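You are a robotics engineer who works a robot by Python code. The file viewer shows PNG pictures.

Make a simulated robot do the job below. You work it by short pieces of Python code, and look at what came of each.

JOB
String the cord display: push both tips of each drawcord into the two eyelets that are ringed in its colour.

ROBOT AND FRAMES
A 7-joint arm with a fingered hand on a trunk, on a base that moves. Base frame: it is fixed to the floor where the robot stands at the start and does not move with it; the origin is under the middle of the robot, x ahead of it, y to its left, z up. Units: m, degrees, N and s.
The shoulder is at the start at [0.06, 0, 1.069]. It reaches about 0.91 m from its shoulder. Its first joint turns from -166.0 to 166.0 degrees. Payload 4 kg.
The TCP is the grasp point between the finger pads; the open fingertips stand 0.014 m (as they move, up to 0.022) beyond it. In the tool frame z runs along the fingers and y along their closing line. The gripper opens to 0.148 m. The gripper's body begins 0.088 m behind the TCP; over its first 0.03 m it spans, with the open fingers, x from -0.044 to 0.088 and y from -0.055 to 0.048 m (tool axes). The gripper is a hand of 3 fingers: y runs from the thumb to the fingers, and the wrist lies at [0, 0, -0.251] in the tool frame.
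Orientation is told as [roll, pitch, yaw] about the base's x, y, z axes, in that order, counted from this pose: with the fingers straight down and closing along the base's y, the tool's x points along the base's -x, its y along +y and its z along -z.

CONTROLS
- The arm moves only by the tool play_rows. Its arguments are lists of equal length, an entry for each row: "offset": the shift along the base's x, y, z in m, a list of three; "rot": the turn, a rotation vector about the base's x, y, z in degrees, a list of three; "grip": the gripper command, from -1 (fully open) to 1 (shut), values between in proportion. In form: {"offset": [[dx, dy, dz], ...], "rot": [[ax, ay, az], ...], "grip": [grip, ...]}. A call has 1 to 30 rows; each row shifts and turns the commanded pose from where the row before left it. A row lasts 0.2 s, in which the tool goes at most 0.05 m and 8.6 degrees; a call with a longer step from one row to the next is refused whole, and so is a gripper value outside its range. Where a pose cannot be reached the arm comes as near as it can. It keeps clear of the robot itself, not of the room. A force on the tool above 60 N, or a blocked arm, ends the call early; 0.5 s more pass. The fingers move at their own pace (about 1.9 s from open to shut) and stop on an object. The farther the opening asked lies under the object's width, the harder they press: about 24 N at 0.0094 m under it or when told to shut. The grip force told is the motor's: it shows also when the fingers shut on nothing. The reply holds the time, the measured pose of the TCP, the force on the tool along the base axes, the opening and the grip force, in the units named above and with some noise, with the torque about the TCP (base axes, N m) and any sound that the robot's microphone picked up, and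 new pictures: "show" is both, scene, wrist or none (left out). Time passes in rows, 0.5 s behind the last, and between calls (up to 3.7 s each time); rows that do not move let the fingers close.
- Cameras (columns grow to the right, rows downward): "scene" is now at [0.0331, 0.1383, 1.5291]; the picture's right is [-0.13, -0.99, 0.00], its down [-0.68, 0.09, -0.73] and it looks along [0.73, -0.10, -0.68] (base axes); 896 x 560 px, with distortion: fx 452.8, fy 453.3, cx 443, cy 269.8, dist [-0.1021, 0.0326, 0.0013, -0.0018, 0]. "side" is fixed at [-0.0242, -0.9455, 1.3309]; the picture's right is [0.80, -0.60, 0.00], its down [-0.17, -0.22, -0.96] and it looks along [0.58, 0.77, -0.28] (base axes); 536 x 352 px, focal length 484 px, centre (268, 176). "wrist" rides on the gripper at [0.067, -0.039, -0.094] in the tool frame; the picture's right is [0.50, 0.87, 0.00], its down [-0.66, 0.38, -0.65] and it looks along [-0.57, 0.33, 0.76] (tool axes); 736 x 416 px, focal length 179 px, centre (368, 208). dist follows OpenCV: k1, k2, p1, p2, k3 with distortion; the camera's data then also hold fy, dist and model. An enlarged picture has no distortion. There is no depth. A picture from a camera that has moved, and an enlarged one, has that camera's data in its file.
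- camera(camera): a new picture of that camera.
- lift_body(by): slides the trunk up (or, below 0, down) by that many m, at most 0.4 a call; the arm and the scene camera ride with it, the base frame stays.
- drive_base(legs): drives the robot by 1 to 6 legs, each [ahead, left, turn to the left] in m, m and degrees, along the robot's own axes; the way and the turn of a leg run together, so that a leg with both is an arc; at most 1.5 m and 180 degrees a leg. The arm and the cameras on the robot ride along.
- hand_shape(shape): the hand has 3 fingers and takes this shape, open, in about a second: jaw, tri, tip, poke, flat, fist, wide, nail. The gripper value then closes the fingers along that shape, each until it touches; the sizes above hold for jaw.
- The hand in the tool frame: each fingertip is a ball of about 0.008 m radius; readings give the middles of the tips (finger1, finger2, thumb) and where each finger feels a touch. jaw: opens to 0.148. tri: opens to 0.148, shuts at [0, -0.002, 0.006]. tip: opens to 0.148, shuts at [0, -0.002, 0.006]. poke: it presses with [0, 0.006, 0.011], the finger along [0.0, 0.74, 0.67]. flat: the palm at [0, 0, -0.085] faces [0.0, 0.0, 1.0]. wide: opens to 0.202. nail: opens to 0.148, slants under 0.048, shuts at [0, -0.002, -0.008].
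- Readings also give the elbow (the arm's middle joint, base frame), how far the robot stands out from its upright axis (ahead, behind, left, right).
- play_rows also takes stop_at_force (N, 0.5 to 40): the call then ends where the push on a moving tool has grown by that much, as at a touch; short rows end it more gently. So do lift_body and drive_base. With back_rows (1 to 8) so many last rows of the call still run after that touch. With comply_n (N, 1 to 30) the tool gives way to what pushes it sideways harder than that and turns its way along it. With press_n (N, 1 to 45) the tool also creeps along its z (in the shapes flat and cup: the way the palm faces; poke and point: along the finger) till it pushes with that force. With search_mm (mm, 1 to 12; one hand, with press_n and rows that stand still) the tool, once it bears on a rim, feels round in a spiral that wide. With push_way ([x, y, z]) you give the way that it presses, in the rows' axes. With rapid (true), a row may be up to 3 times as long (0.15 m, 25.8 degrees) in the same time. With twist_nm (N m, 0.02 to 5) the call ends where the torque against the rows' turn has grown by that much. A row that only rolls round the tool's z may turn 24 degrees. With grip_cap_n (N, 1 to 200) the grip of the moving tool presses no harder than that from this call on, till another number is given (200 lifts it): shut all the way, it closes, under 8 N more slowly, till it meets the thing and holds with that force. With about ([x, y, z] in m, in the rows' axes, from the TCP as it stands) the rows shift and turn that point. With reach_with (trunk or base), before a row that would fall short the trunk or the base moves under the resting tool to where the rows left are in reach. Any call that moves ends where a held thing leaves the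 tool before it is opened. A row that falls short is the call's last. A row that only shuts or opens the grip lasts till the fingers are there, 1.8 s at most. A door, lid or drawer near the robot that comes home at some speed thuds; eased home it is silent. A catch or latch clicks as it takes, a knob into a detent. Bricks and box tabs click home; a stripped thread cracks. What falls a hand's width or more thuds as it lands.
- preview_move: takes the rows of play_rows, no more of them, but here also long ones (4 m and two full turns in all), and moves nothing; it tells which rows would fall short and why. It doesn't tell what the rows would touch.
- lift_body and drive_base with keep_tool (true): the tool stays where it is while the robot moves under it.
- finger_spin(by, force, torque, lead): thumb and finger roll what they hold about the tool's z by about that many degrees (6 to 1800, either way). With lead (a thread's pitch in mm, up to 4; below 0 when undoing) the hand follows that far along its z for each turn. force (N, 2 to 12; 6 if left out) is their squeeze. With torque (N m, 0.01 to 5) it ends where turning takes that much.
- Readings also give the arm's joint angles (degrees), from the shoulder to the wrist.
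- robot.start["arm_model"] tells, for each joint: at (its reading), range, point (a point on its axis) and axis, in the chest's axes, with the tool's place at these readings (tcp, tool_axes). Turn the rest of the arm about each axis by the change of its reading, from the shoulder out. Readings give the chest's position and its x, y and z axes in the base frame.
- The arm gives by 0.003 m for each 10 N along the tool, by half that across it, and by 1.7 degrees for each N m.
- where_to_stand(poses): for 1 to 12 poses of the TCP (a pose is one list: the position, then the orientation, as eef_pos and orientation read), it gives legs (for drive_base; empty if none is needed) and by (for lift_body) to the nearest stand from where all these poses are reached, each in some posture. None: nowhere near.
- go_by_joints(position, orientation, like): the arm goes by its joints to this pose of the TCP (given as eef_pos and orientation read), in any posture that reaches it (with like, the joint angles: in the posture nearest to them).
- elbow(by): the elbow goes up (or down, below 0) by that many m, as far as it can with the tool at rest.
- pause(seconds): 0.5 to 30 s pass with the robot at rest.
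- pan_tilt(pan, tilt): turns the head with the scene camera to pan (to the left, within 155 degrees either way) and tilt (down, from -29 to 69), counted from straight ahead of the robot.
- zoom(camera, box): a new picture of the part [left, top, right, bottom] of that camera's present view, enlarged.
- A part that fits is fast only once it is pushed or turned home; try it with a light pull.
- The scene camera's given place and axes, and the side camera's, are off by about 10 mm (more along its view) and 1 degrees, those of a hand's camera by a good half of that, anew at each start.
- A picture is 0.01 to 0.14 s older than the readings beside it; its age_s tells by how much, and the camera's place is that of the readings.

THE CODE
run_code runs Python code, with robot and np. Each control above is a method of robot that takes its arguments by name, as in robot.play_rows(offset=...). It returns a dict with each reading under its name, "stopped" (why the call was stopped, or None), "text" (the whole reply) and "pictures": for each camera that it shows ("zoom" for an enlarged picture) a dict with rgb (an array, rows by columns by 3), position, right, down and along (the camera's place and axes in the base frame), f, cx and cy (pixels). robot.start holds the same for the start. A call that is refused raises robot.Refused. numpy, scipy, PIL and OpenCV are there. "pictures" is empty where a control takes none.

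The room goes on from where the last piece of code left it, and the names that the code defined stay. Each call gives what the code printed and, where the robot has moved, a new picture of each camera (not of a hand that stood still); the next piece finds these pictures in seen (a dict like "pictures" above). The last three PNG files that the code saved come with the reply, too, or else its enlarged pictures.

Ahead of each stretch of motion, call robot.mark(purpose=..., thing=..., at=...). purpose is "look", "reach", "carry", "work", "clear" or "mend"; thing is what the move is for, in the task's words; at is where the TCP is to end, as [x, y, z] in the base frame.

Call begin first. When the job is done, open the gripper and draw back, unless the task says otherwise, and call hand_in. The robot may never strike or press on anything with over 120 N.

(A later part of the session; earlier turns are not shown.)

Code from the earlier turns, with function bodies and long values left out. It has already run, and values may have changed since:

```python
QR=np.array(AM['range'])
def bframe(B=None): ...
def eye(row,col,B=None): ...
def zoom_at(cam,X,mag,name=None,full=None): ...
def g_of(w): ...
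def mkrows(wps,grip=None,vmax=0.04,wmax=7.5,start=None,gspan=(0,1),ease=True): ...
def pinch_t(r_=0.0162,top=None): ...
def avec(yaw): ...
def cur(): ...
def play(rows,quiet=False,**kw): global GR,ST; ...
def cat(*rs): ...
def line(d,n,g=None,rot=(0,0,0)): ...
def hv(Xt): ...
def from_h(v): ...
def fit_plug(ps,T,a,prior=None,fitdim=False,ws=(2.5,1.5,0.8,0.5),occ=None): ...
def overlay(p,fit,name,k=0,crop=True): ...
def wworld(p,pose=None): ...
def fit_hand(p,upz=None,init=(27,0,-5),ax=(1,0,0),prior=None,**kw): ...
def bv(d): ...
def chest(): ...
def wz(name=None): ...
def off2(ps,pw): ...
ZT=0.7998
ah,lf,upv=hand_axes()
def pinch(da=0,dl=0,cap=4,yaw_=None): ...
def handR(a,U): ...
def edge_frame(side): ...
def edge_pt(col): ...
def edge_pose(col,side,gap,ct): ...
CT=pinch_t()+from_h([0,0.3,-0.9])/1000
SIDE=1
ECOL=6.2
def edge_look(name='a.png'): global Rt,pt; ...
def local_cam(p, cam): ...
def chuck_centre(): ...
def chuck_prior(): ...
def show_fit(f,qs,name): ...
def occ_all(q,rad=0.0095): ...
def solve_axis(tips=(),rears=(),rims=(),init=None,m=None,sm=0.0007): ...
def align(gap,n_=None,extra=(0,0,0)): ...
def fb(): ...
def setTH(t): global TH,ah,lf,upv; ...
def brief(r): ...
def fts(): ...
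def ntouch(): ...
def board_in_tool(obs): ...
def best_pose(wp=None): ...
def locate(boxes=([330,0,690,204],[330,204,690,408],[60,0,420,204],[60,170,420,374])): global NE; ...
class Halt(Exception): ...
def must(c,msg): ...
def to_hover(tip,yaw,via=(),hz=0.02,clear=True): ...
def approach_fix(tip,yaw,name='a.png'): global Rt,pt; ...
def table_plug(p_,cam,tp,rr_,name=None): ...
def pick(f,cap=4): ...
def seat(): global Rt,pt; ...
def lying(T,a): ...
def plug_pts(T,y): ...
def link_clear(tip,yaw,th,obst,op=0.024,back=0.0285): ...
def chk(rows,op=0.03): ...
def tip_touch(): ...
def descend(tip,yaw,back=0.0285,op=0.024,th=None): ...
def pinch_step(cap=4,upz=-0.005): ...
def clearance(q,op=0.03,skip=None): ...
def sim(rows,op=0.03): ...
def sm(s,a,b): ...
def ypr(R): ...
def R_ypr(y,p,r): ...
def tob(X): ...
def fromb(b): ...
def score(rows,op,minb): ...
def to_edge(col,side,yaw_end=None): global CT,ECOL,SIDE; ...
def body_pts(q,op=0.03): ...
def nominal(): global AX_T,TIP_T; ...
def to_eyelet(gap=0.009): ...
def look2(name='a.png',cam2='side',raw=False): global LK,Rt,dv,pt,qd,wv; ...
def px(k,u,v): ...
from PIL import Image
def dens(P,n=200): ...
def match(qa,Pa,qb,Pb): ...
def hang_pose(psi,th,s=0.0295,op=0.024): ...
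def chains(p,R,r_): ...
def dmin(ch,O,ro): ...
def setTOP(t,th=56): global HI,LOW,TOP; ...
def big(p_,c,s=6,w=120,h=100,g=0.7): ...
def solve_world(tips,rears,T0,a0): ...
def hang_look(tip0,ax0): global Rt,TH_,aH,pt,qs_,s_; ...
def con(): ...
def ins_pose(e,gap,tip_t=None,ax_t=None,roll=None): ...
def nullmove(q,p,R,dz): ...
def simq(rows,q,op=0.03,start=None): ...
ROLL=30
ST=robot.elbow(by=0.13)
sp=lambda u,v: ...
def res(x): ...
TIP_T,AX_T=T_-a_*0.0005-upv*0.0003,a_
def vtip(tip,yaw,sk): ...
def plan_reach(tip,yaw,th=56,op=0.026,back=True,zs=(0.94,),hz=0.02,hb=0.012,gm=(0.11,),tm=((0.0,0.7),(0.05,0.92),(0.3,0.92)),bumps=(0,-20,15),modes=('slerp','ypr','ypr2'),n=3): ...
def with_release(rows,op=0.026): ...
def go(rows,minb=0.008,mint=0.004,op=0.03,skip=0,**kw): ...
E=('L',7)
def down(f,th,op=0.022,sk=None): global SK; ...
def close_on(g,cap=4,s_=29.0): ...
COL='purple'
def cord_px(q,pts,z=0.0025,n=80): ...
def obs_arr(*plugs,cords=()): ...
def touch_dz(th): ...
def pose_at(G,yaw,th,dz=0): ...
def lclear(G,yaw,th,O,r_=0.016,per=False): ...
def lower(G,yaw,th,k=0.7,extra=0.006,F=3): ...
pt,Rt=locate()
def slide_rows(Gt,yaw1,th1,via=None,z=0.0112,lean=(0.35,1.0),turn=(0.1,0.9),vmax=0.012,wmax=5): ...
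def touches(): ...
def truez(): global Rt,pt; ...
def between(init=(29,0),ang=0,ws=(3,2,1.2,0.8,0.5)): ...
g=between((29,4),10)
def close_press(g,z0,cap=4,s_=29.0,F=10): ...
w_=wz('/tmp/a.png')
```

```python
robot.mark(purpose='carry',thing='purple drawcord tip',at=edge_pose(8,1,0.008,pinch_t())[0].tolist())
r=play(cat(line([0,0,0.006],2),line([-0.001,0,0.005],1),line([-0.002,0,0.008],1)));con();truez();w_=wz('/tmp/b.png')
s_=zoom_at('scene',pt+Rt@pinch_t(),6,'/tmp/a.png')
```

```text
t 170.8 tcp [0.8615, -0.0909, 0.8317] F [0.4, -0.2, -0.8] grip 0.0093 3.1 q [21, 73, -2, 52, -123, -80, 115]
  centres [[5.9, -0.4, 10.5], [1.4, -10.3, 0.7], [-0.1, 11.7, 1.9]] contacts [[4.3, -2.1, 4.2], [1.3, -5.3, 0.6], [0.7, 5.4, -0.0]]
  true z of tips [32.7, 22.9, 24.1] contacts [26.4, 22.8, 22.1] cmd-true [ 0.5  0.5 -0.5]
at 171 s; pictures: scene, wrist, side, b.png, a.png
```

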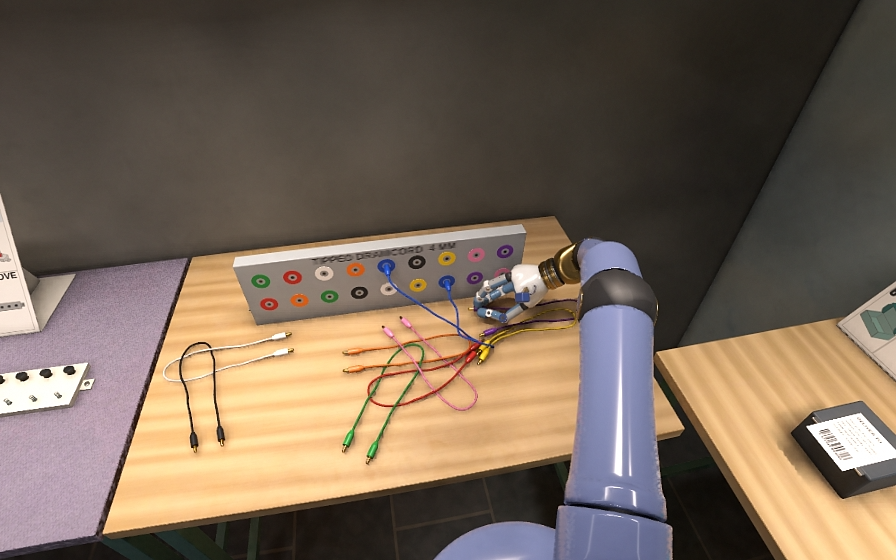

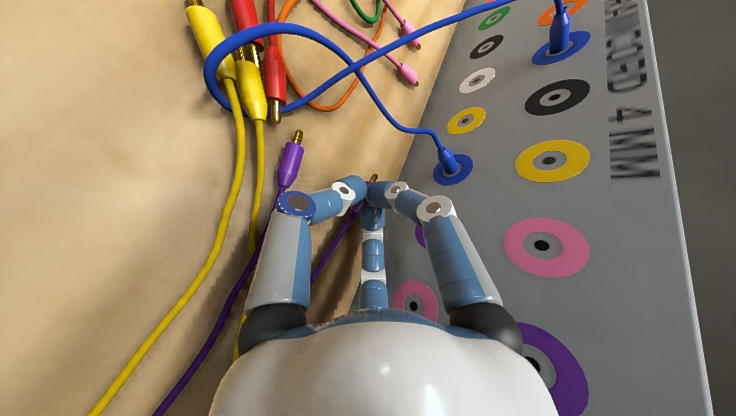

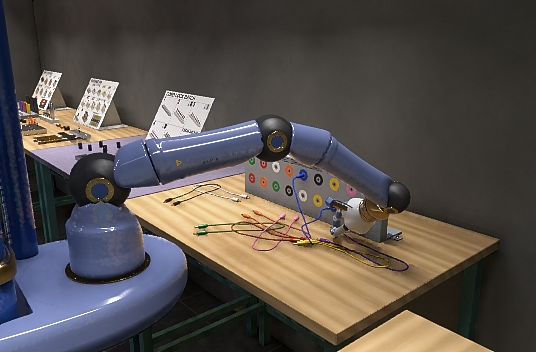

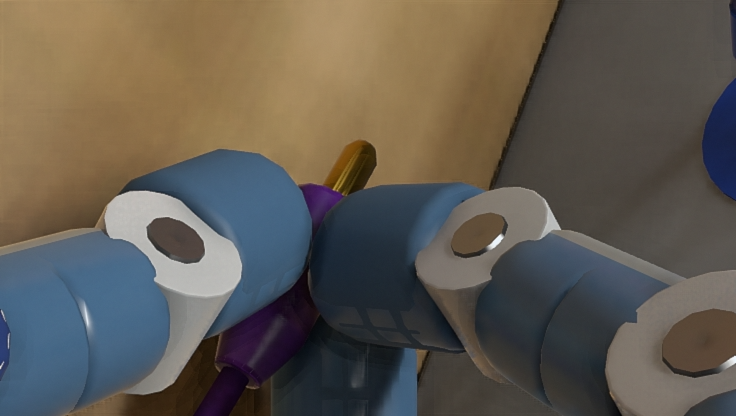

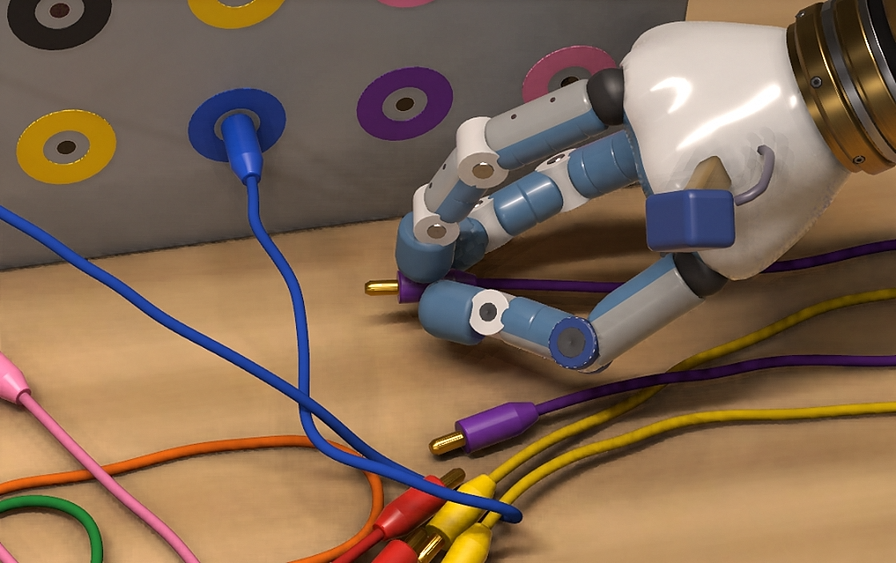

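```python
qs=local_cam(s_,'scene');qw=wworld(w_,(pt,Rt))
Ti=pt+Rt@(pinch_t()+from_h([29,2,-2])/1000)
TH_,aH=solve_world([(qs,(364,288)),(qw,(367,142))],[(qs,(477,284)),(qw,(237,376))],Ti,Rt@ah)
f=fit_plug([qs,qw],TH_,aH,ws=(1.2,0.8,0.5));print(f['n'],f['inl'])
print('in hand',[hv(Rt.T@(f['T']-f['a']*s-pt)) for s in(0,0.0123,0.029,0.0394)])
print('in hand (clicks)',[hv(Rt.T@(TH_-aH*s-pt)) for s in(0,0.0123,0.029,0.0394)])
Image.fromarray(np.hstack([overlay(q,f,None,k)[:480,:600] for k,q in enumerate((qs,qw))])).resize((900,360)).save('/tmp/a.png')
```

```text
tip [0.0505 0.1615 0.8198] axis [ 0.0956 -0.9947  0.0377] grip pt [0.0533 0.1908 0.8187] res [-0.   1.7  0.  -0.1  0.5 -1.3 -0.1  0.2 -0.8]
141 86
in hand [array([28.3,  2.6, -3.5]), array([16. ,  1.5, -2.9]), array([-0.6, -0.1, -2.1]), array([-10.9,  -1.1,  -1.6])]
in hand (clicks) [array([28. ,  3.4, -2.2]), array([15.8,  1.7, -2.6]), array([-0.7, -0.5, -3.2]), array([-11. ,  -1.9,  -3.6])]
at 171 s; pictures: a.png
```

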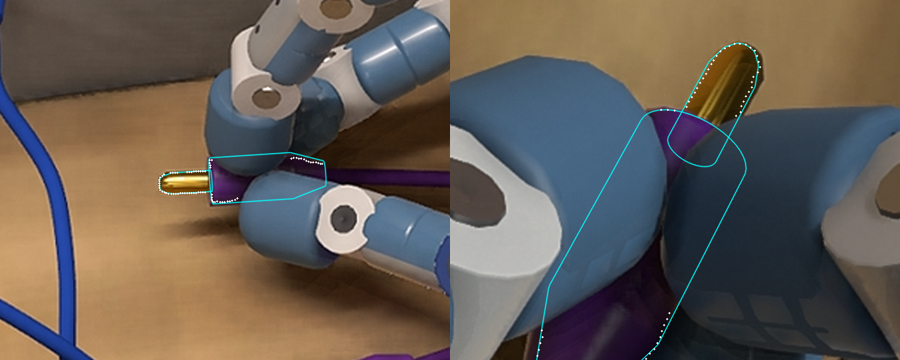

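```python
r=play(cat(line([0,0,0.001],1,g_of(0.0035)),line([-0.002,0,0.003],3,1.0)),grip_cap_n=13);con();truez();w_=wz('/tmp/b.png')
```

```text
t 171.9 tcp [0.8607, -0.0917, 0.8336] F [0.1, -1.0, -0.6] grip 0.0001 5.0 q [21, 72, -2, 52, -123, -80, 115] stopped in row 4: the held thing left the tool; the commanded pose is now the measured one
cmd [ 0.8601 -0.0913  0.8345]
  centres [[7.7, -0.8, 10.0], [2.5, -8.6, 1.1], [2.7, 8.0, 2.2]] contacts []
  true z of tips [33.8, 25.0, 26.1] contacts [] cmd-true [0.  0.7 0.9]
at 172 s; pictures: scene, wrist, side, b.png
```

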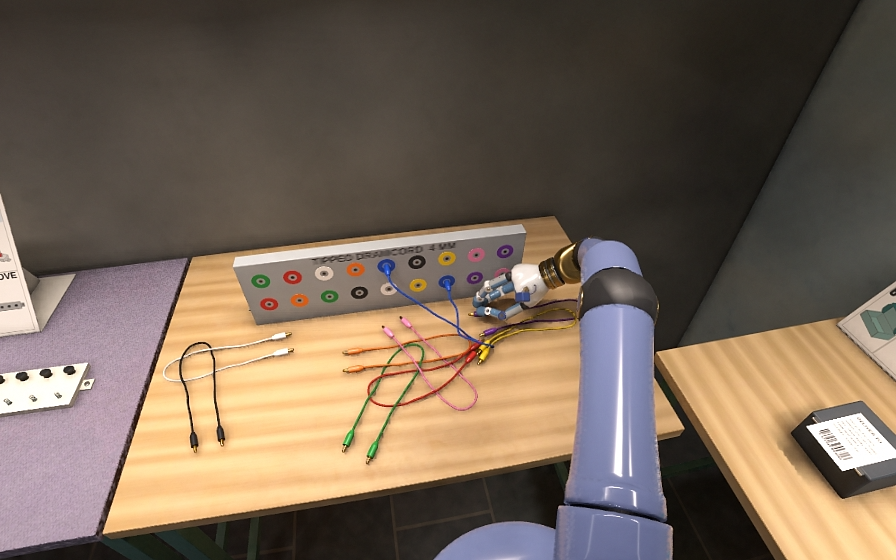

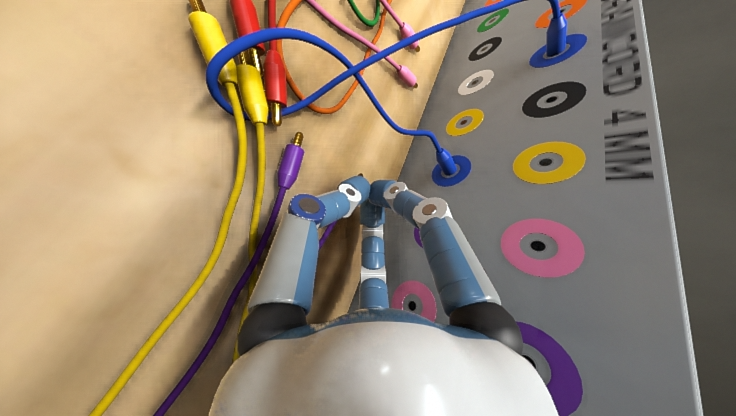

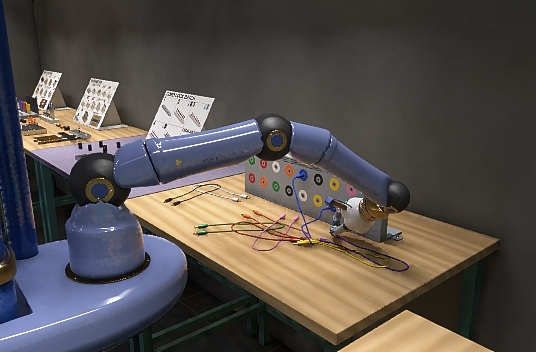

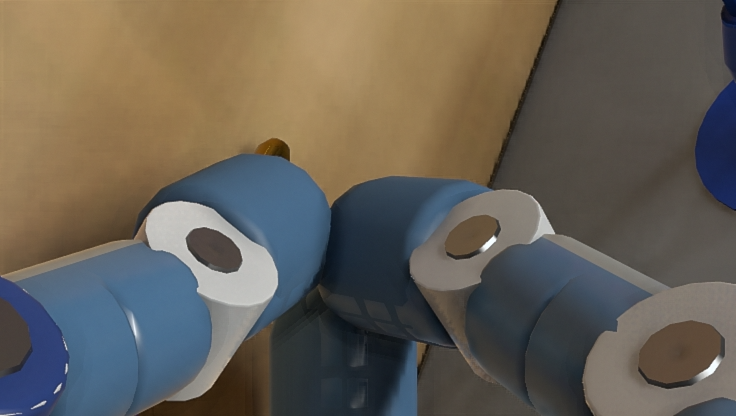

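```python
robot.mark(purpose='mend',thing='purple drawcord tip that slipped out',at=(cur()[0]+[0,0,-0.014]).tolist())
r=play(line([0,0,-0.002],2,g_of(0.024)),grip_cap_n=4);truez();w_=wz('/tmp/b.png');s_=zoom_at('scene',pt+Rt@pinch_t(),6,'/tmp/c.png');g=between((30,4),5,ws=(4,3,2,1.2,0.8,0.5))
```

```text
t 172.8 tcp [0.8605, -0.0913, 0.8336] F [-0.9, 0.4, 0.7] grip 0.0238 0.1 q [21, 73, -2, 52, -123, -80, 115]
  true z of tips [44.8, 21.2, 20.2] contacts [] cmd-true [-0.3  0.7  0.3]
tip [ 27.    5.8 -16.9] at 27 [  0.3   1.9 -16.9] yaw 8.3 pitch -0.0 81 65
at 173 s; pictures: scene, wrist, side, b.png, c.png, a.png
```

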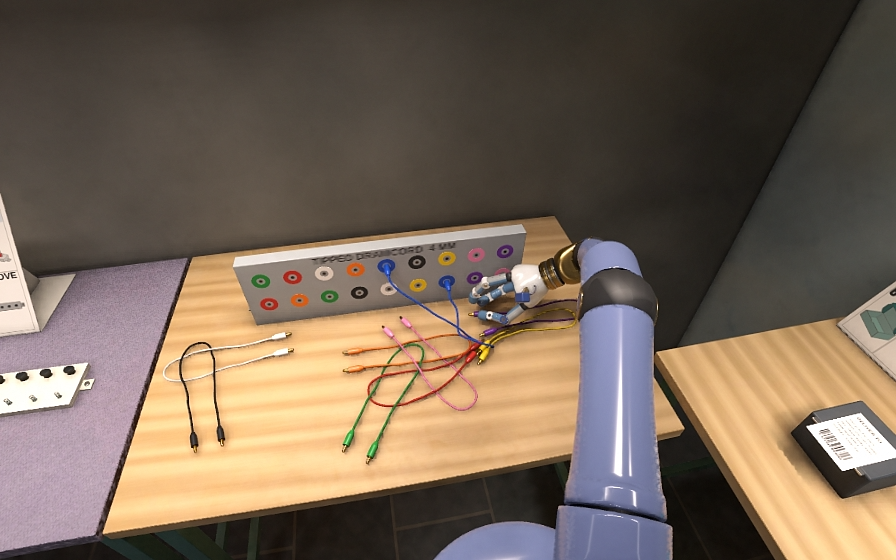

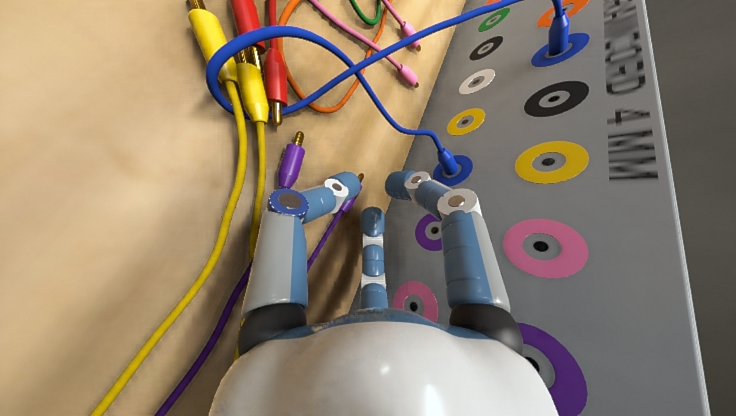

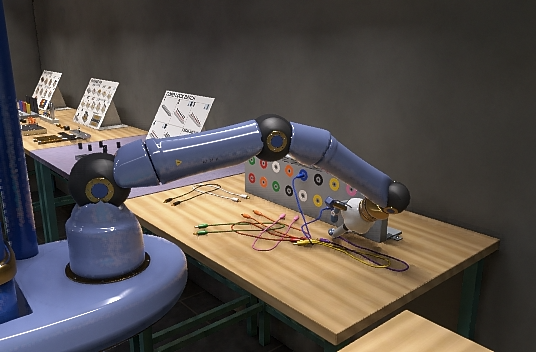

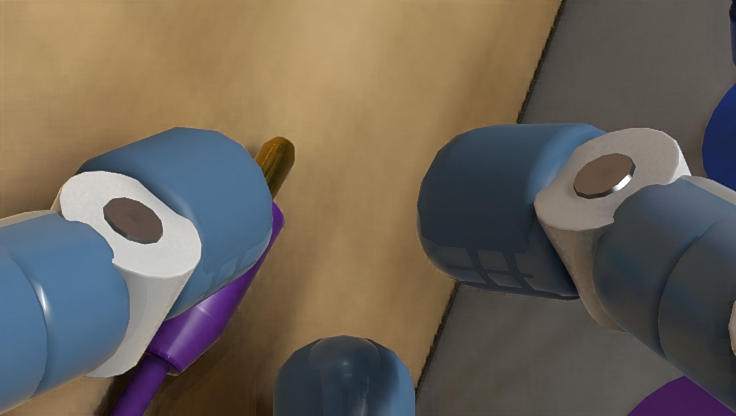

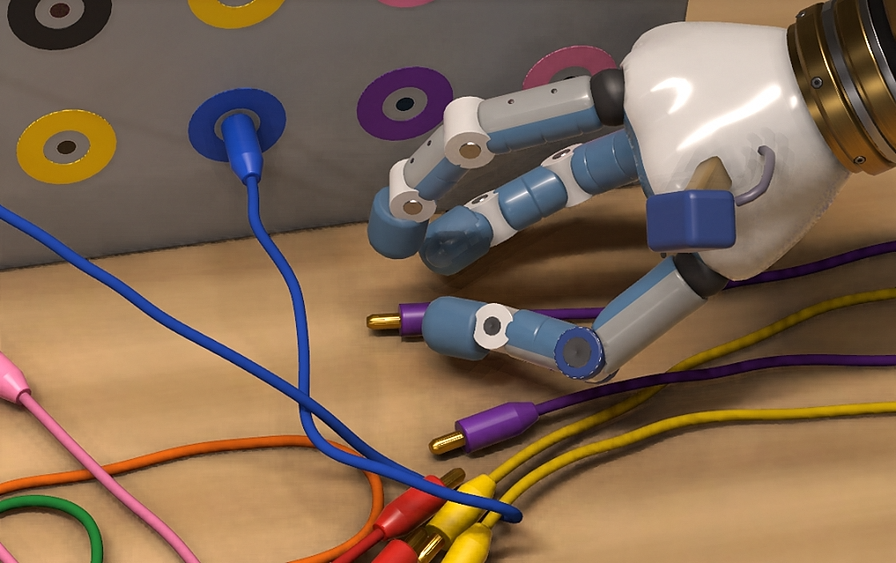

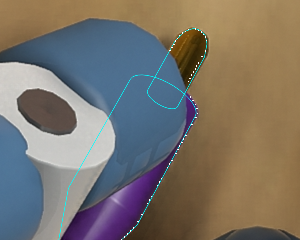

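```python
GP=0.0105
def close_press(g,cap=4,s_=29.0,F=10):
    P=hv(g['T']-g['a']*s_/1000);must(abs(P[0])<6 and abs(P[1])<6 and g['n']>35,'plug off')
    z0=min((pt+Rt@np.array(ST['fingertips'][k]))[2] for k in LOW)*1000-ZT*1000-9.8
    y=ypr(cur()[1])[0];d=(P[0]-0.3)/1000*avec(y)+P[1]*0.9/1000*avec(y+90);rows=line([0,0,0],0)if False else None
    pre=[line(d+[0,0,-(z0-4)/1000],max(1,int(np.ceil((z0-4)/5)))),line([0,0,-0.004],2)] if z0>5 else [line(d+[0,0,-z0/1000],1)]
    play(cat(*pre,line([0,0,-0.0017],1,g_of(0.017)),line([0,0,-0.0015],1,g_of(0.017)),line([0,0,-0.001],1,g_of(GP))),grip_cap_n=cap)
    play(line([0,0,0],4),press_n=F,push_way=[0,0,-1]);con();truez()
    z=[(pt+Rt@np.array(ST['fingertips'][k]))[2]-ZT for k in LOW];must(max(z)<0.0112 and ntouch()>=2,'not down')
def lift_check():
    robot.mark(purpose='carry',thing=COL+' drawcord tip',at=(cur()[0]+[0,0,0.018]).tolist())
    play(cat(line([0,0,0.006],2),line([0,0,0.005],1),line([0,0,0.008],1)));con();must(ntouch()>=2,'lost')
close_press(g);lift_check();w_=wz('/tmp/a.png')
```

```text
t 174.7 tcp [0.858, -0.0921, 0.8185] F [-0.9, 0.2, 1.2] grip 0.0155 3.3 q [21, 74, -3, 51, -123, -80, 114]
t 176.0 tcp [0.8587, -0.0922, 0.8163] F [-1.5, 1.4, 8.4] grip 0.0144 4.0 q [21, 75, -3, 50, -122, -80, 114]
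cmd [ 0.8595 -0.0926  0.8131]
  centres [[7.6, 1.0, 15.4], [0.9, -10.9, 3.3], [-0.0, 11.0, 1.9]] contacts [[1.0, -7.0, 1.6], [3.7, 7.9, -3.6]]
  true z of tips [22.0, 9.8, 8.5] contacts [8.1, 3.0] cmd-true [ 0.6  0.4 -3.2]
t 177.2 tcp [0.8598, -0.0922, 0.831] F [-0.1, 0.1, -0.8] grip 0.0129 2.9 q [21, 73, -3, 51, -122, -80, 115]
  centres [[9.0, -0.4, 16.4], [0.5, -10.6, 1.5], [0.5, 12.4, 0.1]] contacts [[0.3, -5.4, -1.5], [1.3, 5.8, -1.0]]
at 177 s; pictures: scene, wrist, side, a.png
```

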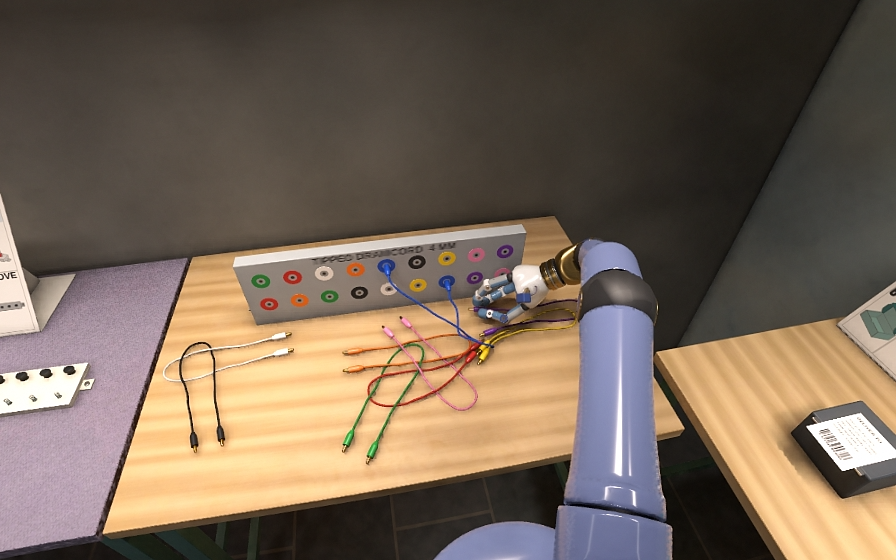

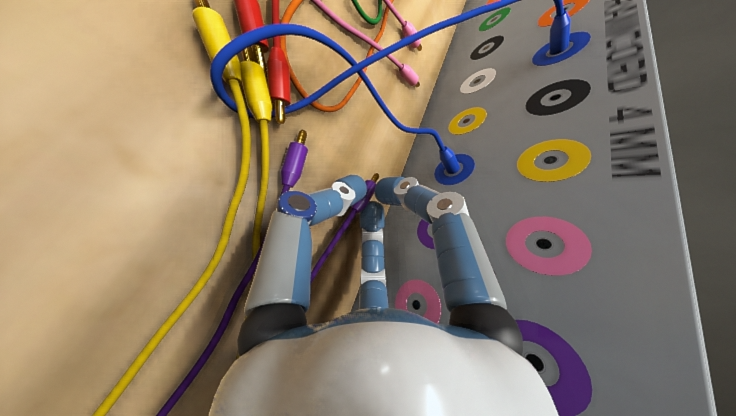

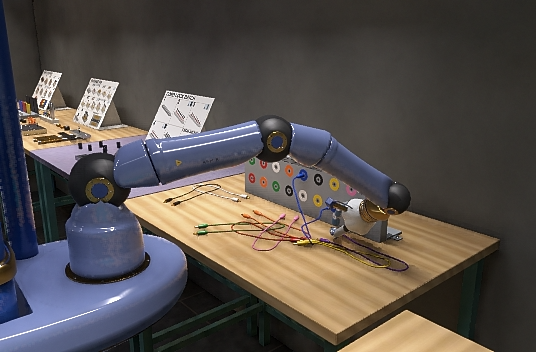

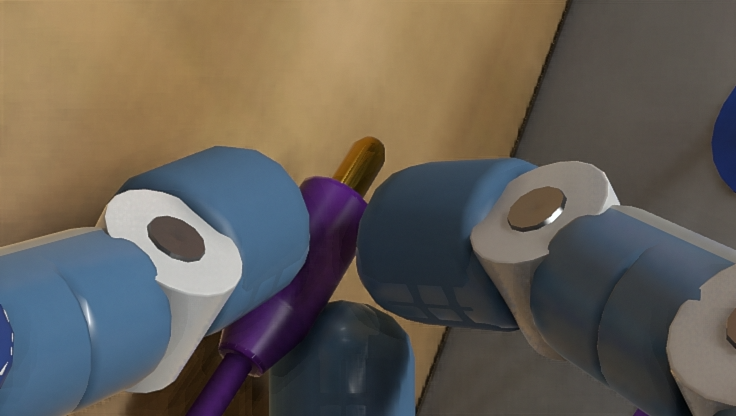

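```python
def to_edge(col,side,th=58,vmax=0.022,yes=(0.55,0.75,0.9),bumps=(0,14),gms=(0.06,0.085),dry=False,turn=None):
    global SIDE,ECOL,CT
    setTH(th);SIDE,ECOL=side,col;CT=pinch_t()+from_h([0,0.3,-0.9])/1000
    pe,Re=edge_pose(col,side,0.008,CT);p,R=cur();b0=tob(p+R@CT);b1=tob(pe+Re@CT);e0=ypr(R);e1=ypr(Re)
    e1[0]=e0[0]+((e1[0]-e0[0]+180)%360-180)
    if turn is not None and np.sign(e1[0]-e0[0])!=turn:e1[0]+=360*turn
    C=[]
    for ye in yes:
      for bump in bumps:
        for gmid in gms:
            w=[]
            for s in(0.12,0.25,0.4,0.55,0.7,0.82,0.92):
                g=b0[0]+(max(gmid,min(b0[0],0.12))-b0[0])*sm(s,0,0.35 if b0[0]<0.12 else 0.55);g=g+(b1[0]-g)*sm(s,0.55,1.0)
                z=b0[2]+0.02*sm(s,0,0.15)+(b1[2]+0.007-b0[2]-0.02)*sm(s,0.0,0.85)
                Rw=R_ypr(e0[0]+(e1[0]-e0[0])*sm(s,0.05,ye),e0[1]*(1-sm(s,0,0.5))+bump*np.sin(np.pi*min(s/0.8,1)),e0[2]+(e1[2]-e0[2])*sm(s,0.35,0.92))
                w.append((fromb([g,b0[1]+(b1[1]-b0[1])*sm(s,0.2,0.92),z])-Rw@CT,Rw))
            rows=mkrows(w+[(pe,Re)],vmax=vmax,wmax=6.5);C.append((score(rows,0.012,0.002)-0.2*bump,rows,(ye,bump,gmid)))
    best=max(C,key=lambda c:c[0]);print('  plan',round(best[0],1),best[2])
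    if dry:chk(best[1],0.012);return best[1]
    robot.mark(purpose='carry',thing=COL+' drawcord tip',at=pe.tolist())
    go(best[1],minb=0.002,mint=-0.004,op=0.012);con();must(ntouch()>=2,'lost')
to_edge(8,1);w_=wz('/tmp/a.png')
```

```text
plan 58.8 (0.75, 0, 0.06)
  rows 13 clear board 0.009 table 0.024 ik True min|q6| 81 end [29, 70, 5, 36, -119, -89, 86]
t 180.3 tcp [0.9033, -0.1492, 0.9864] F [-0.4, 0.0, 0.0] grip 0.0119 3.0 q [29, 71, 4, 36, -118, -90, 85]
  centres [[6.9, 0.1, 16.3], [0.8, -12.5, 1.1], [0.2, 11.4, 1.3]] contacts [[0.6, -6.1, 0.2], [0.8, 5.2, -0.9]]
at 180 s; pictures: scene, wrist, side, a.png
```

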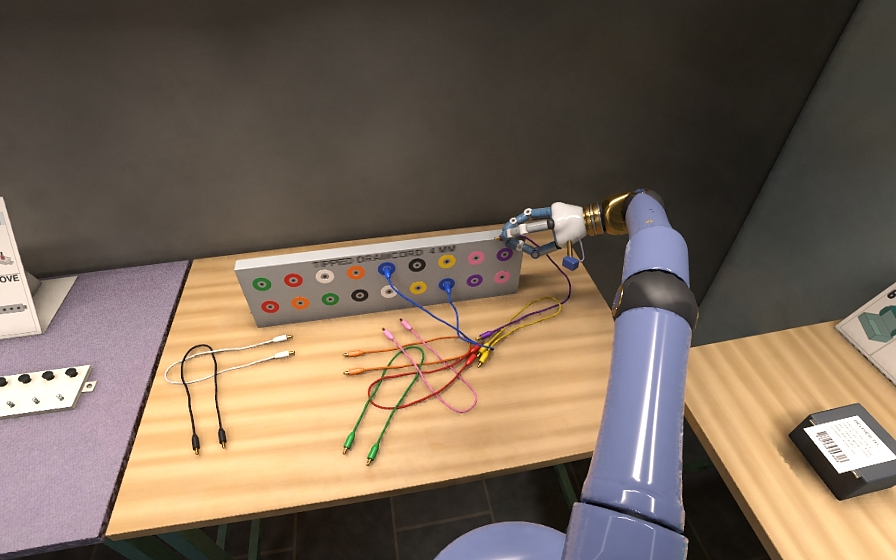

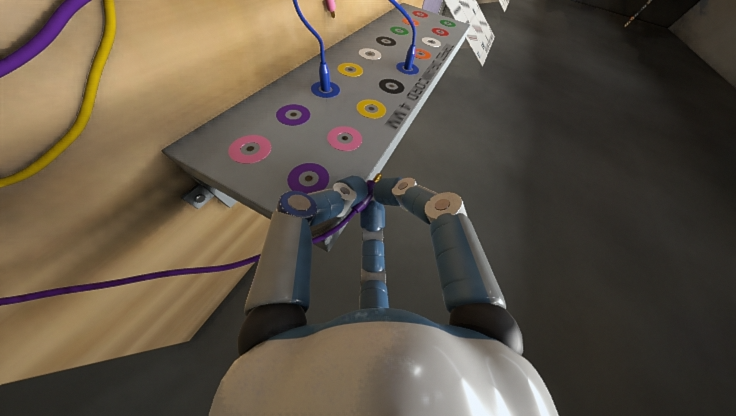

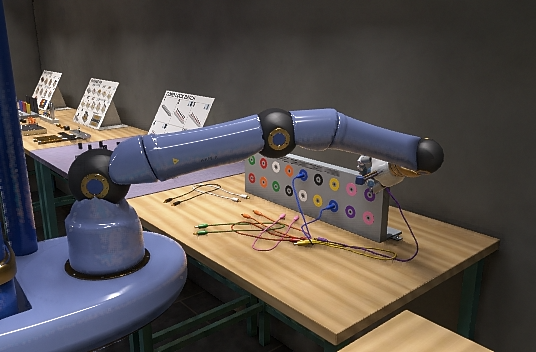

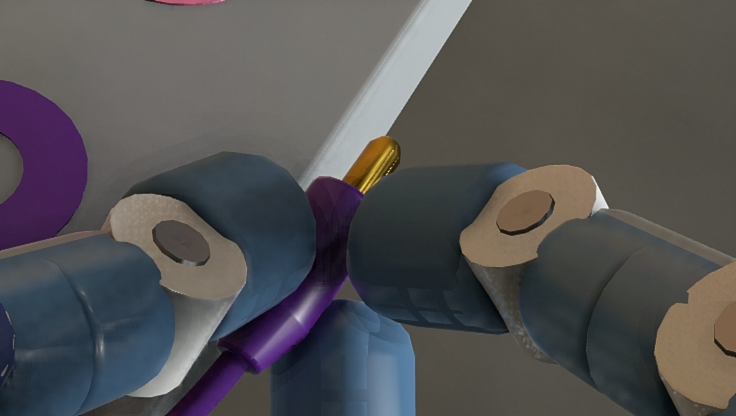

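```python
def edge_state(tag=''):
    global pt,Rt
    a,U=edge_frame(SIDE);L=np.cross(U,a);pt,Rt=locate();d=pt+Rt@CT-edge_pt(ECOL);F=np.array(ST['wrist_force'])
    print('  %s left %.1f up %.1f force L %.1f U %.1f cmd-true U %.1f'%(tag,d@L*1000,d@U*1000,F@L,F@U,(cur()[0]-pt)@U*1000));return d@L,d@U
def seat(depth=-0.0055):
    global CT
    a,U=edge_frame(SIDE);L=np.cross(U,a);ft=np.array(ST['fingertips']);lat=(hv(ft[LOW[0]])[1]+hv(ft[LOW[1]])[1])/2000
    CT=pinch_t()+from_h([0,lat*0.6,-0.0009]);dl,du=edge_state('edge:');must(abs(dl)<0.007 and 0.008<du<0.02,'edge')
    robot.mark(purpose='work',thing=COL+' drawcord tip, seated in the fingers on the board edge',at=(cur()[0]-(du+0.002)*U).tolist())
    r=play(cat(line(-dl*L*0.85-(du-0.009)*U,2),line((depth-0.009)*U,8)),stop_at_force=14);con();return edge_state('pressed:')
seat();w_=wz('/tmp/a.png')
```

```text
edge: left 0.2 up 13.4 force L 0.3 U 0.3 cmd-true U 0.2
t 183.0 tcp [0.9116, -0.1497, 0.9757] F [-7.5, -1.5, 5.1] grip 0.0131 4.3 q [28, 78, 3, 24, -117, -92, 90]
  centres [[11.0, 0.7, 18.7], [0.3, -9.7, 1.4], [0.2, 11.4, 1.3]] contacts [[13.9, 0.5, 12.3], [2.5, -5.2, 2.5], [0.2, 5.5, 4.3]]
  pressed: left 0.2 up -0.8 force L 2.2 U 8.9 cmd-true U -4.5
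at 183 s; pictures: scene, wrist, side, a.png
```

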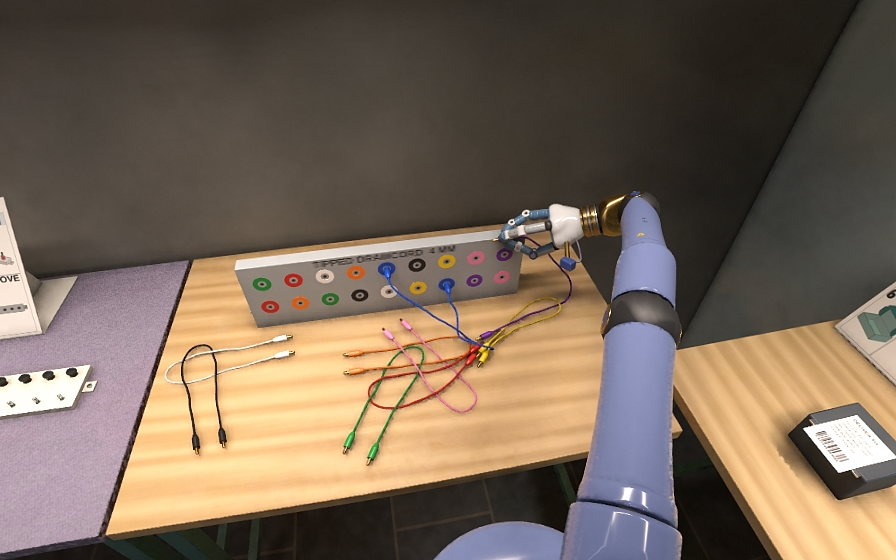

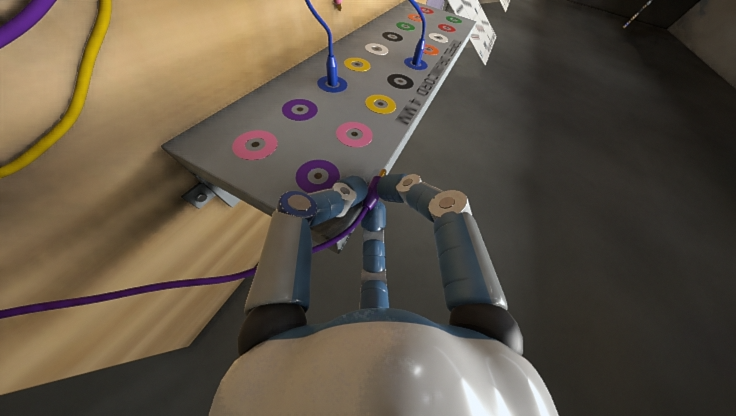

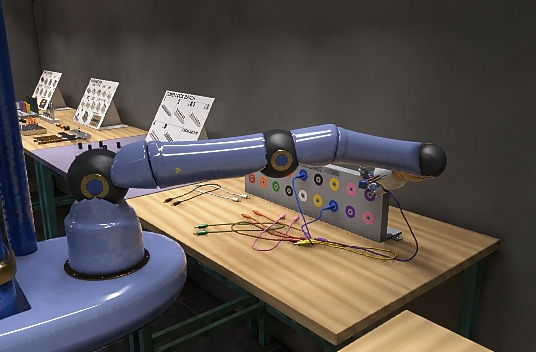

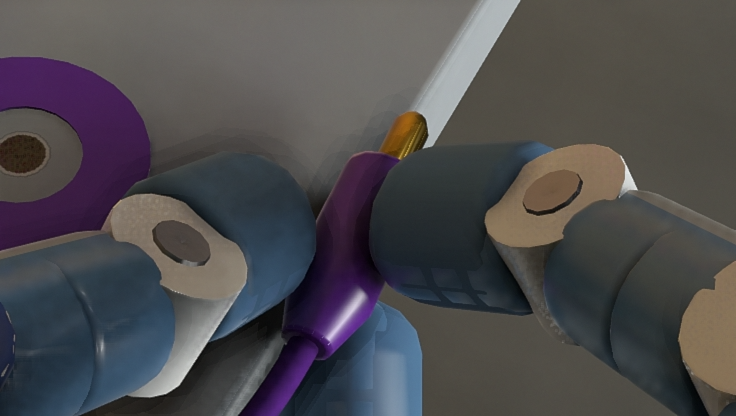

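```python
def lift_off(cap=13):
    a,U=edge_frame(SIDE);robot.mark(purpose='carry',thing=COL+' drawcord tip',at=(eye(*E)-0.03*bframe()[0]).tolist())
    r=play(cat(line(0.002*U,1,1.0),line(0.0045*U,3,1.0),line(0.004*U,1,1.0),line(0.007*U,1,1.0)),grip_cap_n=cap);con();must(ntouch()==3,'not seated')
    t=np.array([hv(np.array(ST['touch'][k])) for k in LOW]);ft=np.array([hv(np.array(ST['fingertips'][k])) for k in LOW]);print('  depth %.1f'%(t[:,2]-ft[:,2]).mean())
lift_off();pt,Rt=locate();w_=wz('/tmp/a.png');s_=zoom_at('scene',pt+Rt@pinch_t(),6,'/tmp/b.png')
```

```text
t 184.9 tcp [0.9036, -0.1498, 0.9874] F [0.0, -0.1, 0.4] grip 0.0123 8.8 q [29, 71, 3, 36, -117, -90, 85]
  centres [[8.2, 0.2, 16.2], [0.1, -9.4, 2.4], [0.2, 11.4, 1.3]] contacts [[7.8, -0.4, 11.1], [1.0, -5.4, 3.3], [0.6, 6.8, 3.9]]
  depth 1.7
at 185 s; pictures: scene, wrist, side, a.png, b.png
```

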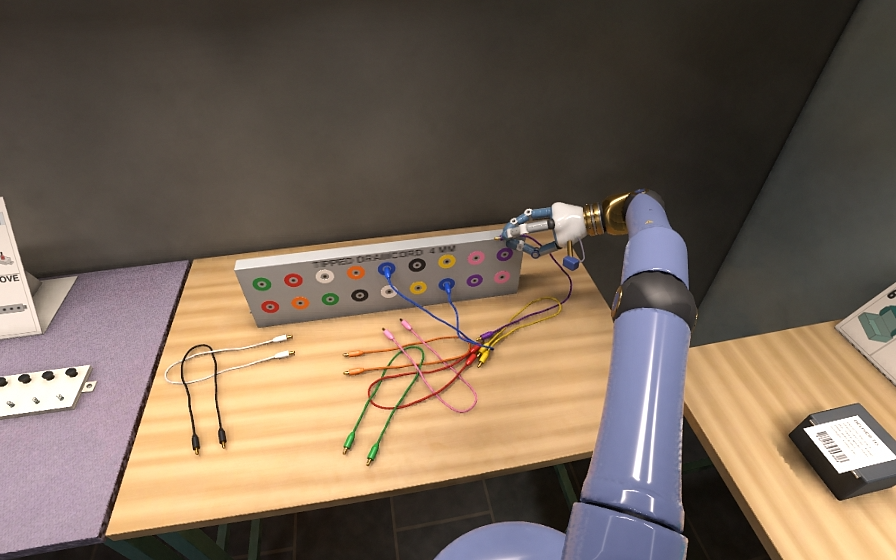

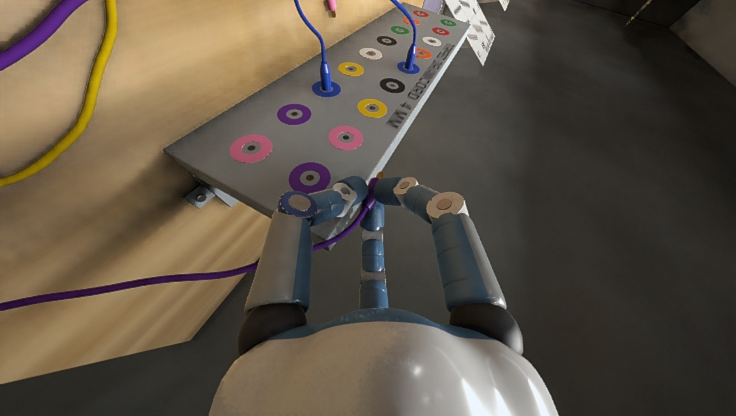

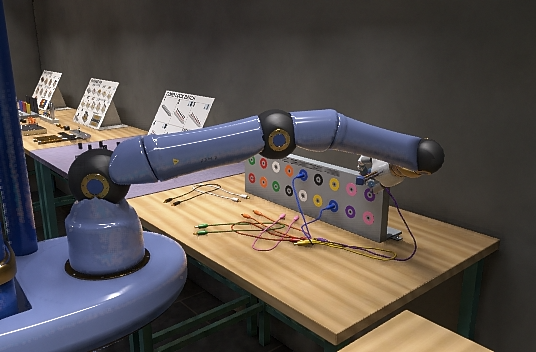

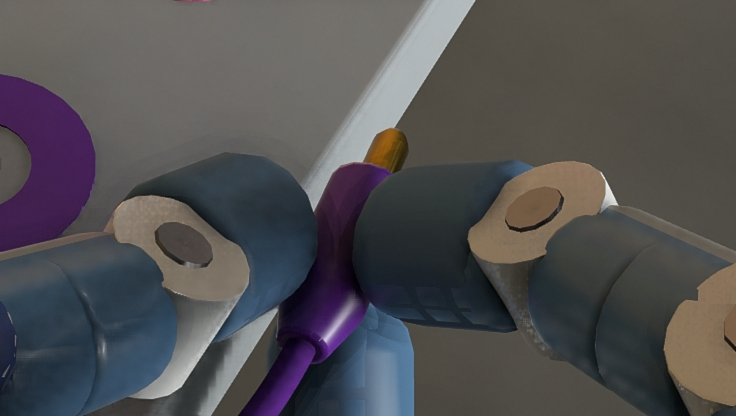

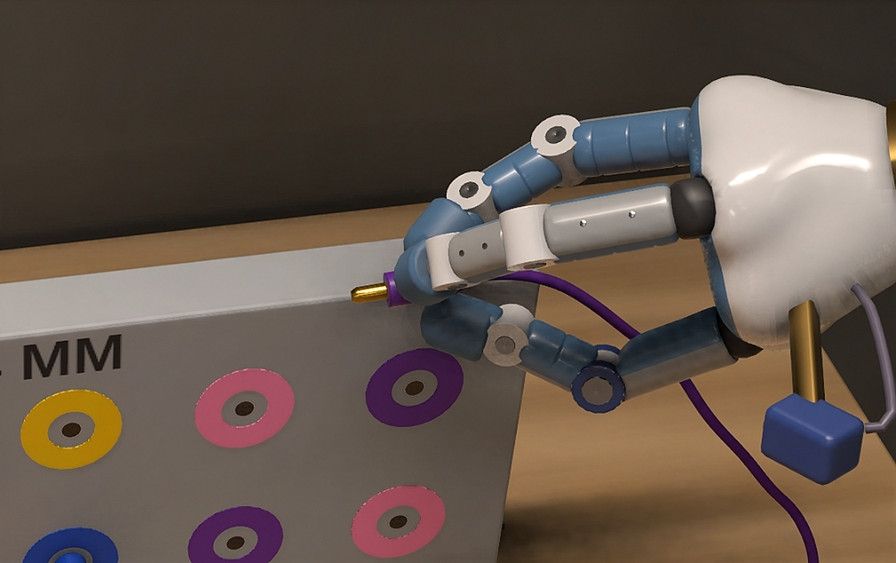

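```python
def inhand(s_,w_,init=None,tips=None,rears=None,cam='scene',ws=(3,2,1.2,0.8,0.5)):
    global TIP_T,AX_T
    qs=local_cam(s_,cam);qw=wworld(w_,(pt,Rt));Q={'s':qs,'w':qw}
    T0=pt+Rt@(pinch_t()+from_h([29.5,1.5,1.5])/1000);a0=Rt@from_h([1,0.04,-0.14]);a0/=np.linalg.norm(a0)
    if init is not None:T0,a0=pt+Rt@init[0],Rt@init[1]
    if tips:T0,a0=solve_world([(Q[k],uv) for k,uv in tips],[(Q[k],uv) for k,uv in rears],T0,a0);ws=(1.2,0.8,0.5);print('  clicks',[hv(Rt.T@(T0-a0*s-pt)) for s in(0,0.029)])
    C=[pt+Rt@x for x in touches()]
    def prior(T,a):return [(np.linalg.norm(np.cross(c-T,a))-0.0056)/0.0008 for c in C]
    f=fit_plug([qs,qw],T0,a0,prior=prior,ws=ws);TIP_T,AX_T=Rt.T@(f['T']-pt),Rt.T@f['a']
    print('  in hand',[hv(TIP_T-AX_T*s) for s in(0,0.029)],'off z %.1f'%np.degrees(np.arccos(AX_T[2])),f['n'],f['inl'],'contacts',np.round(np.array(prior(f['T'],f['a']))*0.8,1))
    Image.fromarray(np.hstack([overlay(q,f,None,k)[:480,:600] for k,q in enumerate((qs,qw))])).resize((900,360)).save('/tmp/a.png');return f
f=inhand(s_,w_)
```

```text
in hand [array([32.1,  0.8,  0.9]), array([ 3.5, -0.1,  5.8])] off z 22.4 111 78 contacts [0.4 0.4 1.7]
at 185 s; pictures: a.png
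```

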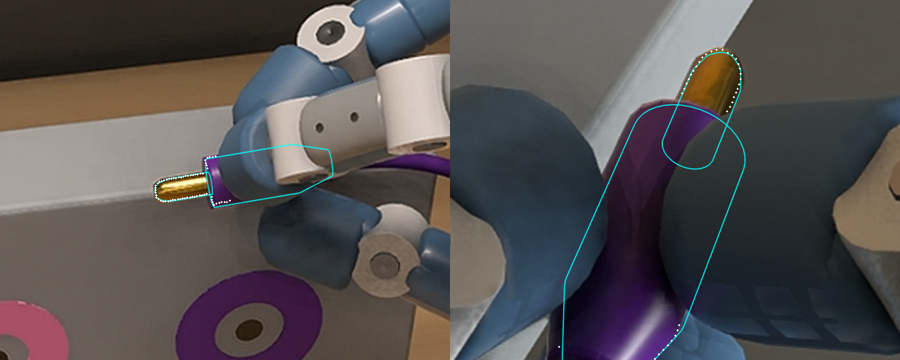

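```python
def to_eyelet(gap=0.008,rolls=(0,),dry=False,vmax=0.027,gms=(0.045,0.075)):
    global ROLL
    p,R=cur();b0=tob(p+R@TIP_T);e0=ypr(R);C=[]
    for roll in rolls:
      pi_,Ri=ins_pose(E,gap,roll=roll);b1=tob(pi_+Ri@TIP_T);e1=ypr(Ri);e1[0]=e0[0]+((e1[0]-e0[0]+180)%360-180)
      for ys,ye in((0.05,0.6),(0.05,0.9),(0.25,0.9)):
       for ps,pe_ in((0,0.5),(0.4,0.95)):
        for gm in gms:
            w=[]
            for s in(0.1,0.22,0.36,0.5,0.64,0.77,0.89):
                g=b0[0]+(gm-b0[0])*sm(s,-0.1,0.35);g+=(b1[0]-g)*sm(s,0.62,1.03)
                Rw=R_ypr(e0[0]+(e1[0]-e0[0])*sm(s,ys-0.05,ye),e0[1]+(e1[1]-e0[1])*sm(s,ps,pe_),e0[2]+(e1[2]-e0[2])*sm(s,0.05,0.75))
                w.append((fromb([g,b0[1]+(b1[1]-b0[1])*sm(s,0,0.8),b0[2]+(b1[2]-b0[2])*sm(s,0.1,0.85)])-Rw@TIP_T,Rw))
            rows=mkrows(w+[(pi_,Ri)],vmax=vmax,wmax=7.5);o,Q=sim(rows,0.012);mg=np.minimum(Q-QR[:,0],QR[:,1]-Q).min();q6=np.abs(Q[2:,5]).min();q=Q[-1]
            sc=min(q6,25)+min(mg,20)+min(o[:,0].min()-0.003,0.008)*2500+min(o[2:,1].min()-0.006,0)*2500-50*(not o[:,2].all())-0.5*len(o)-np.abs(np.diff(Q,axis=0)).max()*0.2-20*(q[5]>0)-0.3*max(0,abs(q[2])-40)
            C.append((sc,rows,(roll,ys,ye,ps,gm)))
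    best=max(C,key=lambda c:c[0]);ROLL=best[2][0];print('  plan',round(best[0],1),best[2])
    if dry:chk(best[1],0.012);return best[1]
    robot.mark(purpose='carry',thing=COL+' drawcord tip',at=ins_pose(E,gap)[0].tolist())
    go(best[1],minb=0.002,op=0.012);con();must(ntouch()==3,'lost')
to_eyelet();look2('/tmp/a.png')
```

```text
plan 54.5 (0, 0.05, 0.9, 0, 0.045)
  rows 15 clear board 0.013 table 0.041 ik True min|q6| 49 end [17, 50, 14, 117, -5, -53, 50]
t 188.3 tcp [0.8748, -0.0888, 0.8607] F [-0.1, 0.3, 0.0] grip 0.0112 9.2 q [17, 51, 14, 116, -5, -52, 50]
  centres [[7.9, -0.7, 15.6], [1.4, -11.2, 3.2], [0.7, 9.9, 2.0]] contacts [[7.0, 0.6, 10.8], [1.6, -5.2, 4.9], [1.5, 5.6, 3.3]]
hole - tip [ 6.3 -1.6  1.8] axis [ 1.      0.0007 -0.0069] cmd-true [-1.7 -1.6  1.6]
at 190 s; pictures: scene, wrist, side, a.png
```

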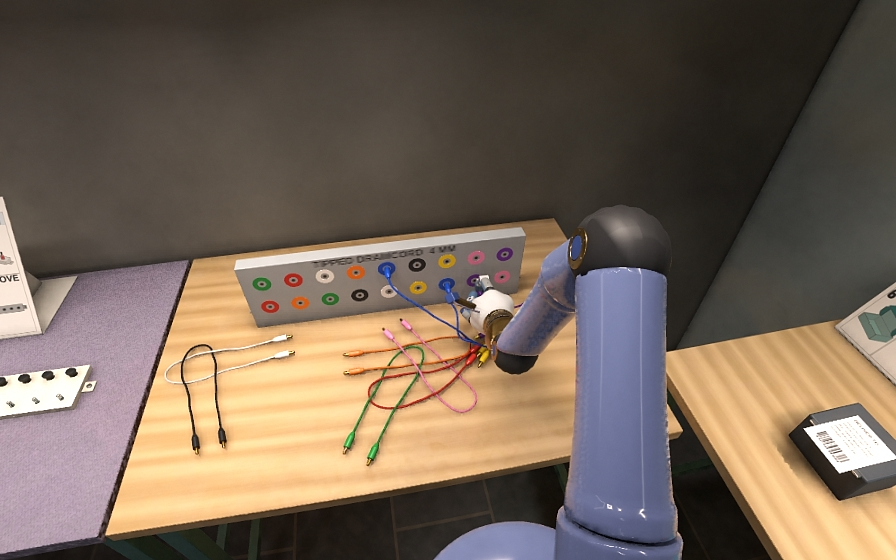

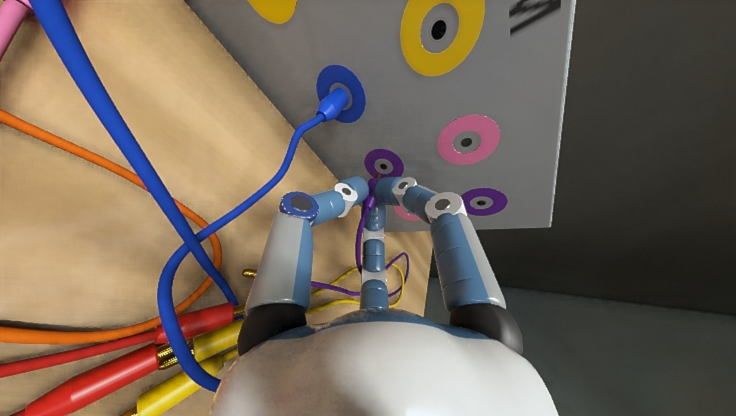

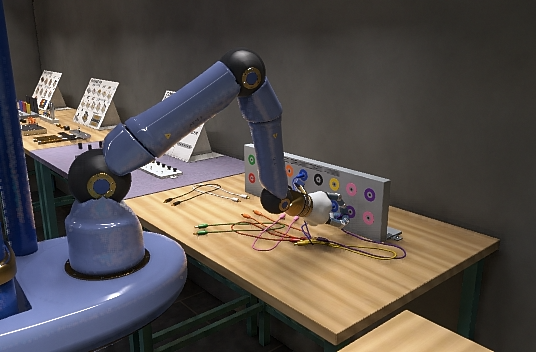

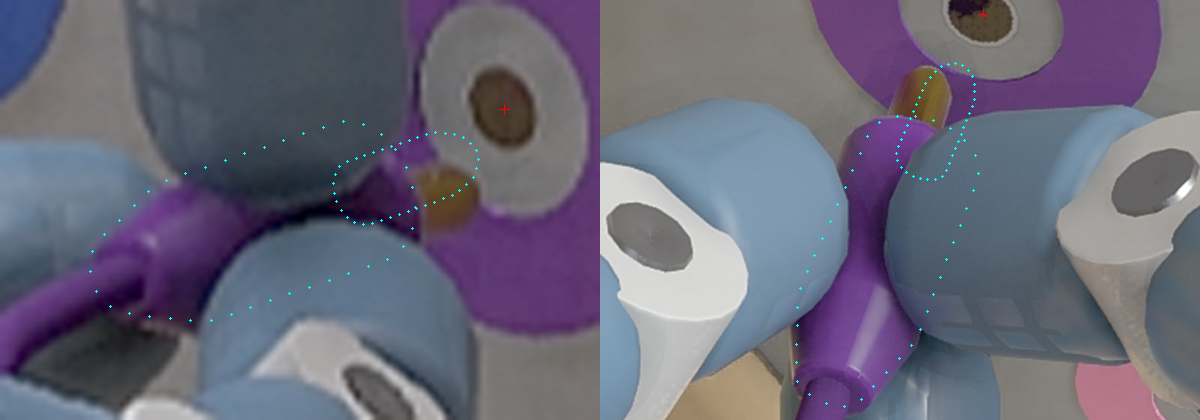

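```python
def remeasure(tips,rears,rims=(),sm=0.0012):
    global TIP_T,AX_T
    f=solve_axis(tips=[px(*t) for t in tips],rears=[px(*t) for t in rears],rims=[px(*t) for t in rims],init=np.r_[TIP_T*1000,AX_T[:2]/AX_T[2]],sm=sm)
    TIP_T,AX_T=f['T'],f['a'];print('  hole-tip',bv(eye(*E)-pt-Rt@TIP_T),'axis',bv(Rt@AX_T)/1000)
def heard(r): return [l for l in r['text'].split('\n') if l.startswith('heard')]
def line_up(gap=0.002):
    robot.mark(purpose='work',thing='%s drawcord tip into its eyelet'%COL,at=ins_pose(E,-0.0125)[0].tolist())
    play(align(gap));look2('/tmp/a.png')
remeasure([(0,480,193),(1,931,69)],[(0,128,272),(1,833,390)]);line_up()
```

```text
tip [31.9  1.4 -2. ] out 29.9 axis [0.3007 0.1039 0.948 ] off z 18.6 yaw 3.5 pitch -13.7 sd [0.32 0.29 0.35 0.01 0.01] res 2.5
  hole-tip [ 5.9 -1.   4.7] axis [ 0.9965 -0.0309 -0.0779]
t 191.3 tcp [0.877, -0.0867, 0.8647] F [-0.9, 0.5, 0.5] grip 0.0106 9.0 q [16, 53, 14, 116, -3, -59, 50]
hole - tip [ 3.2  0.5 -2. ] axis [1.     0.0022 0.0058] cmd-true [-0.5 -1.  -0.2]
at 191 s; pictures: scene, wrist, side, a.png
```

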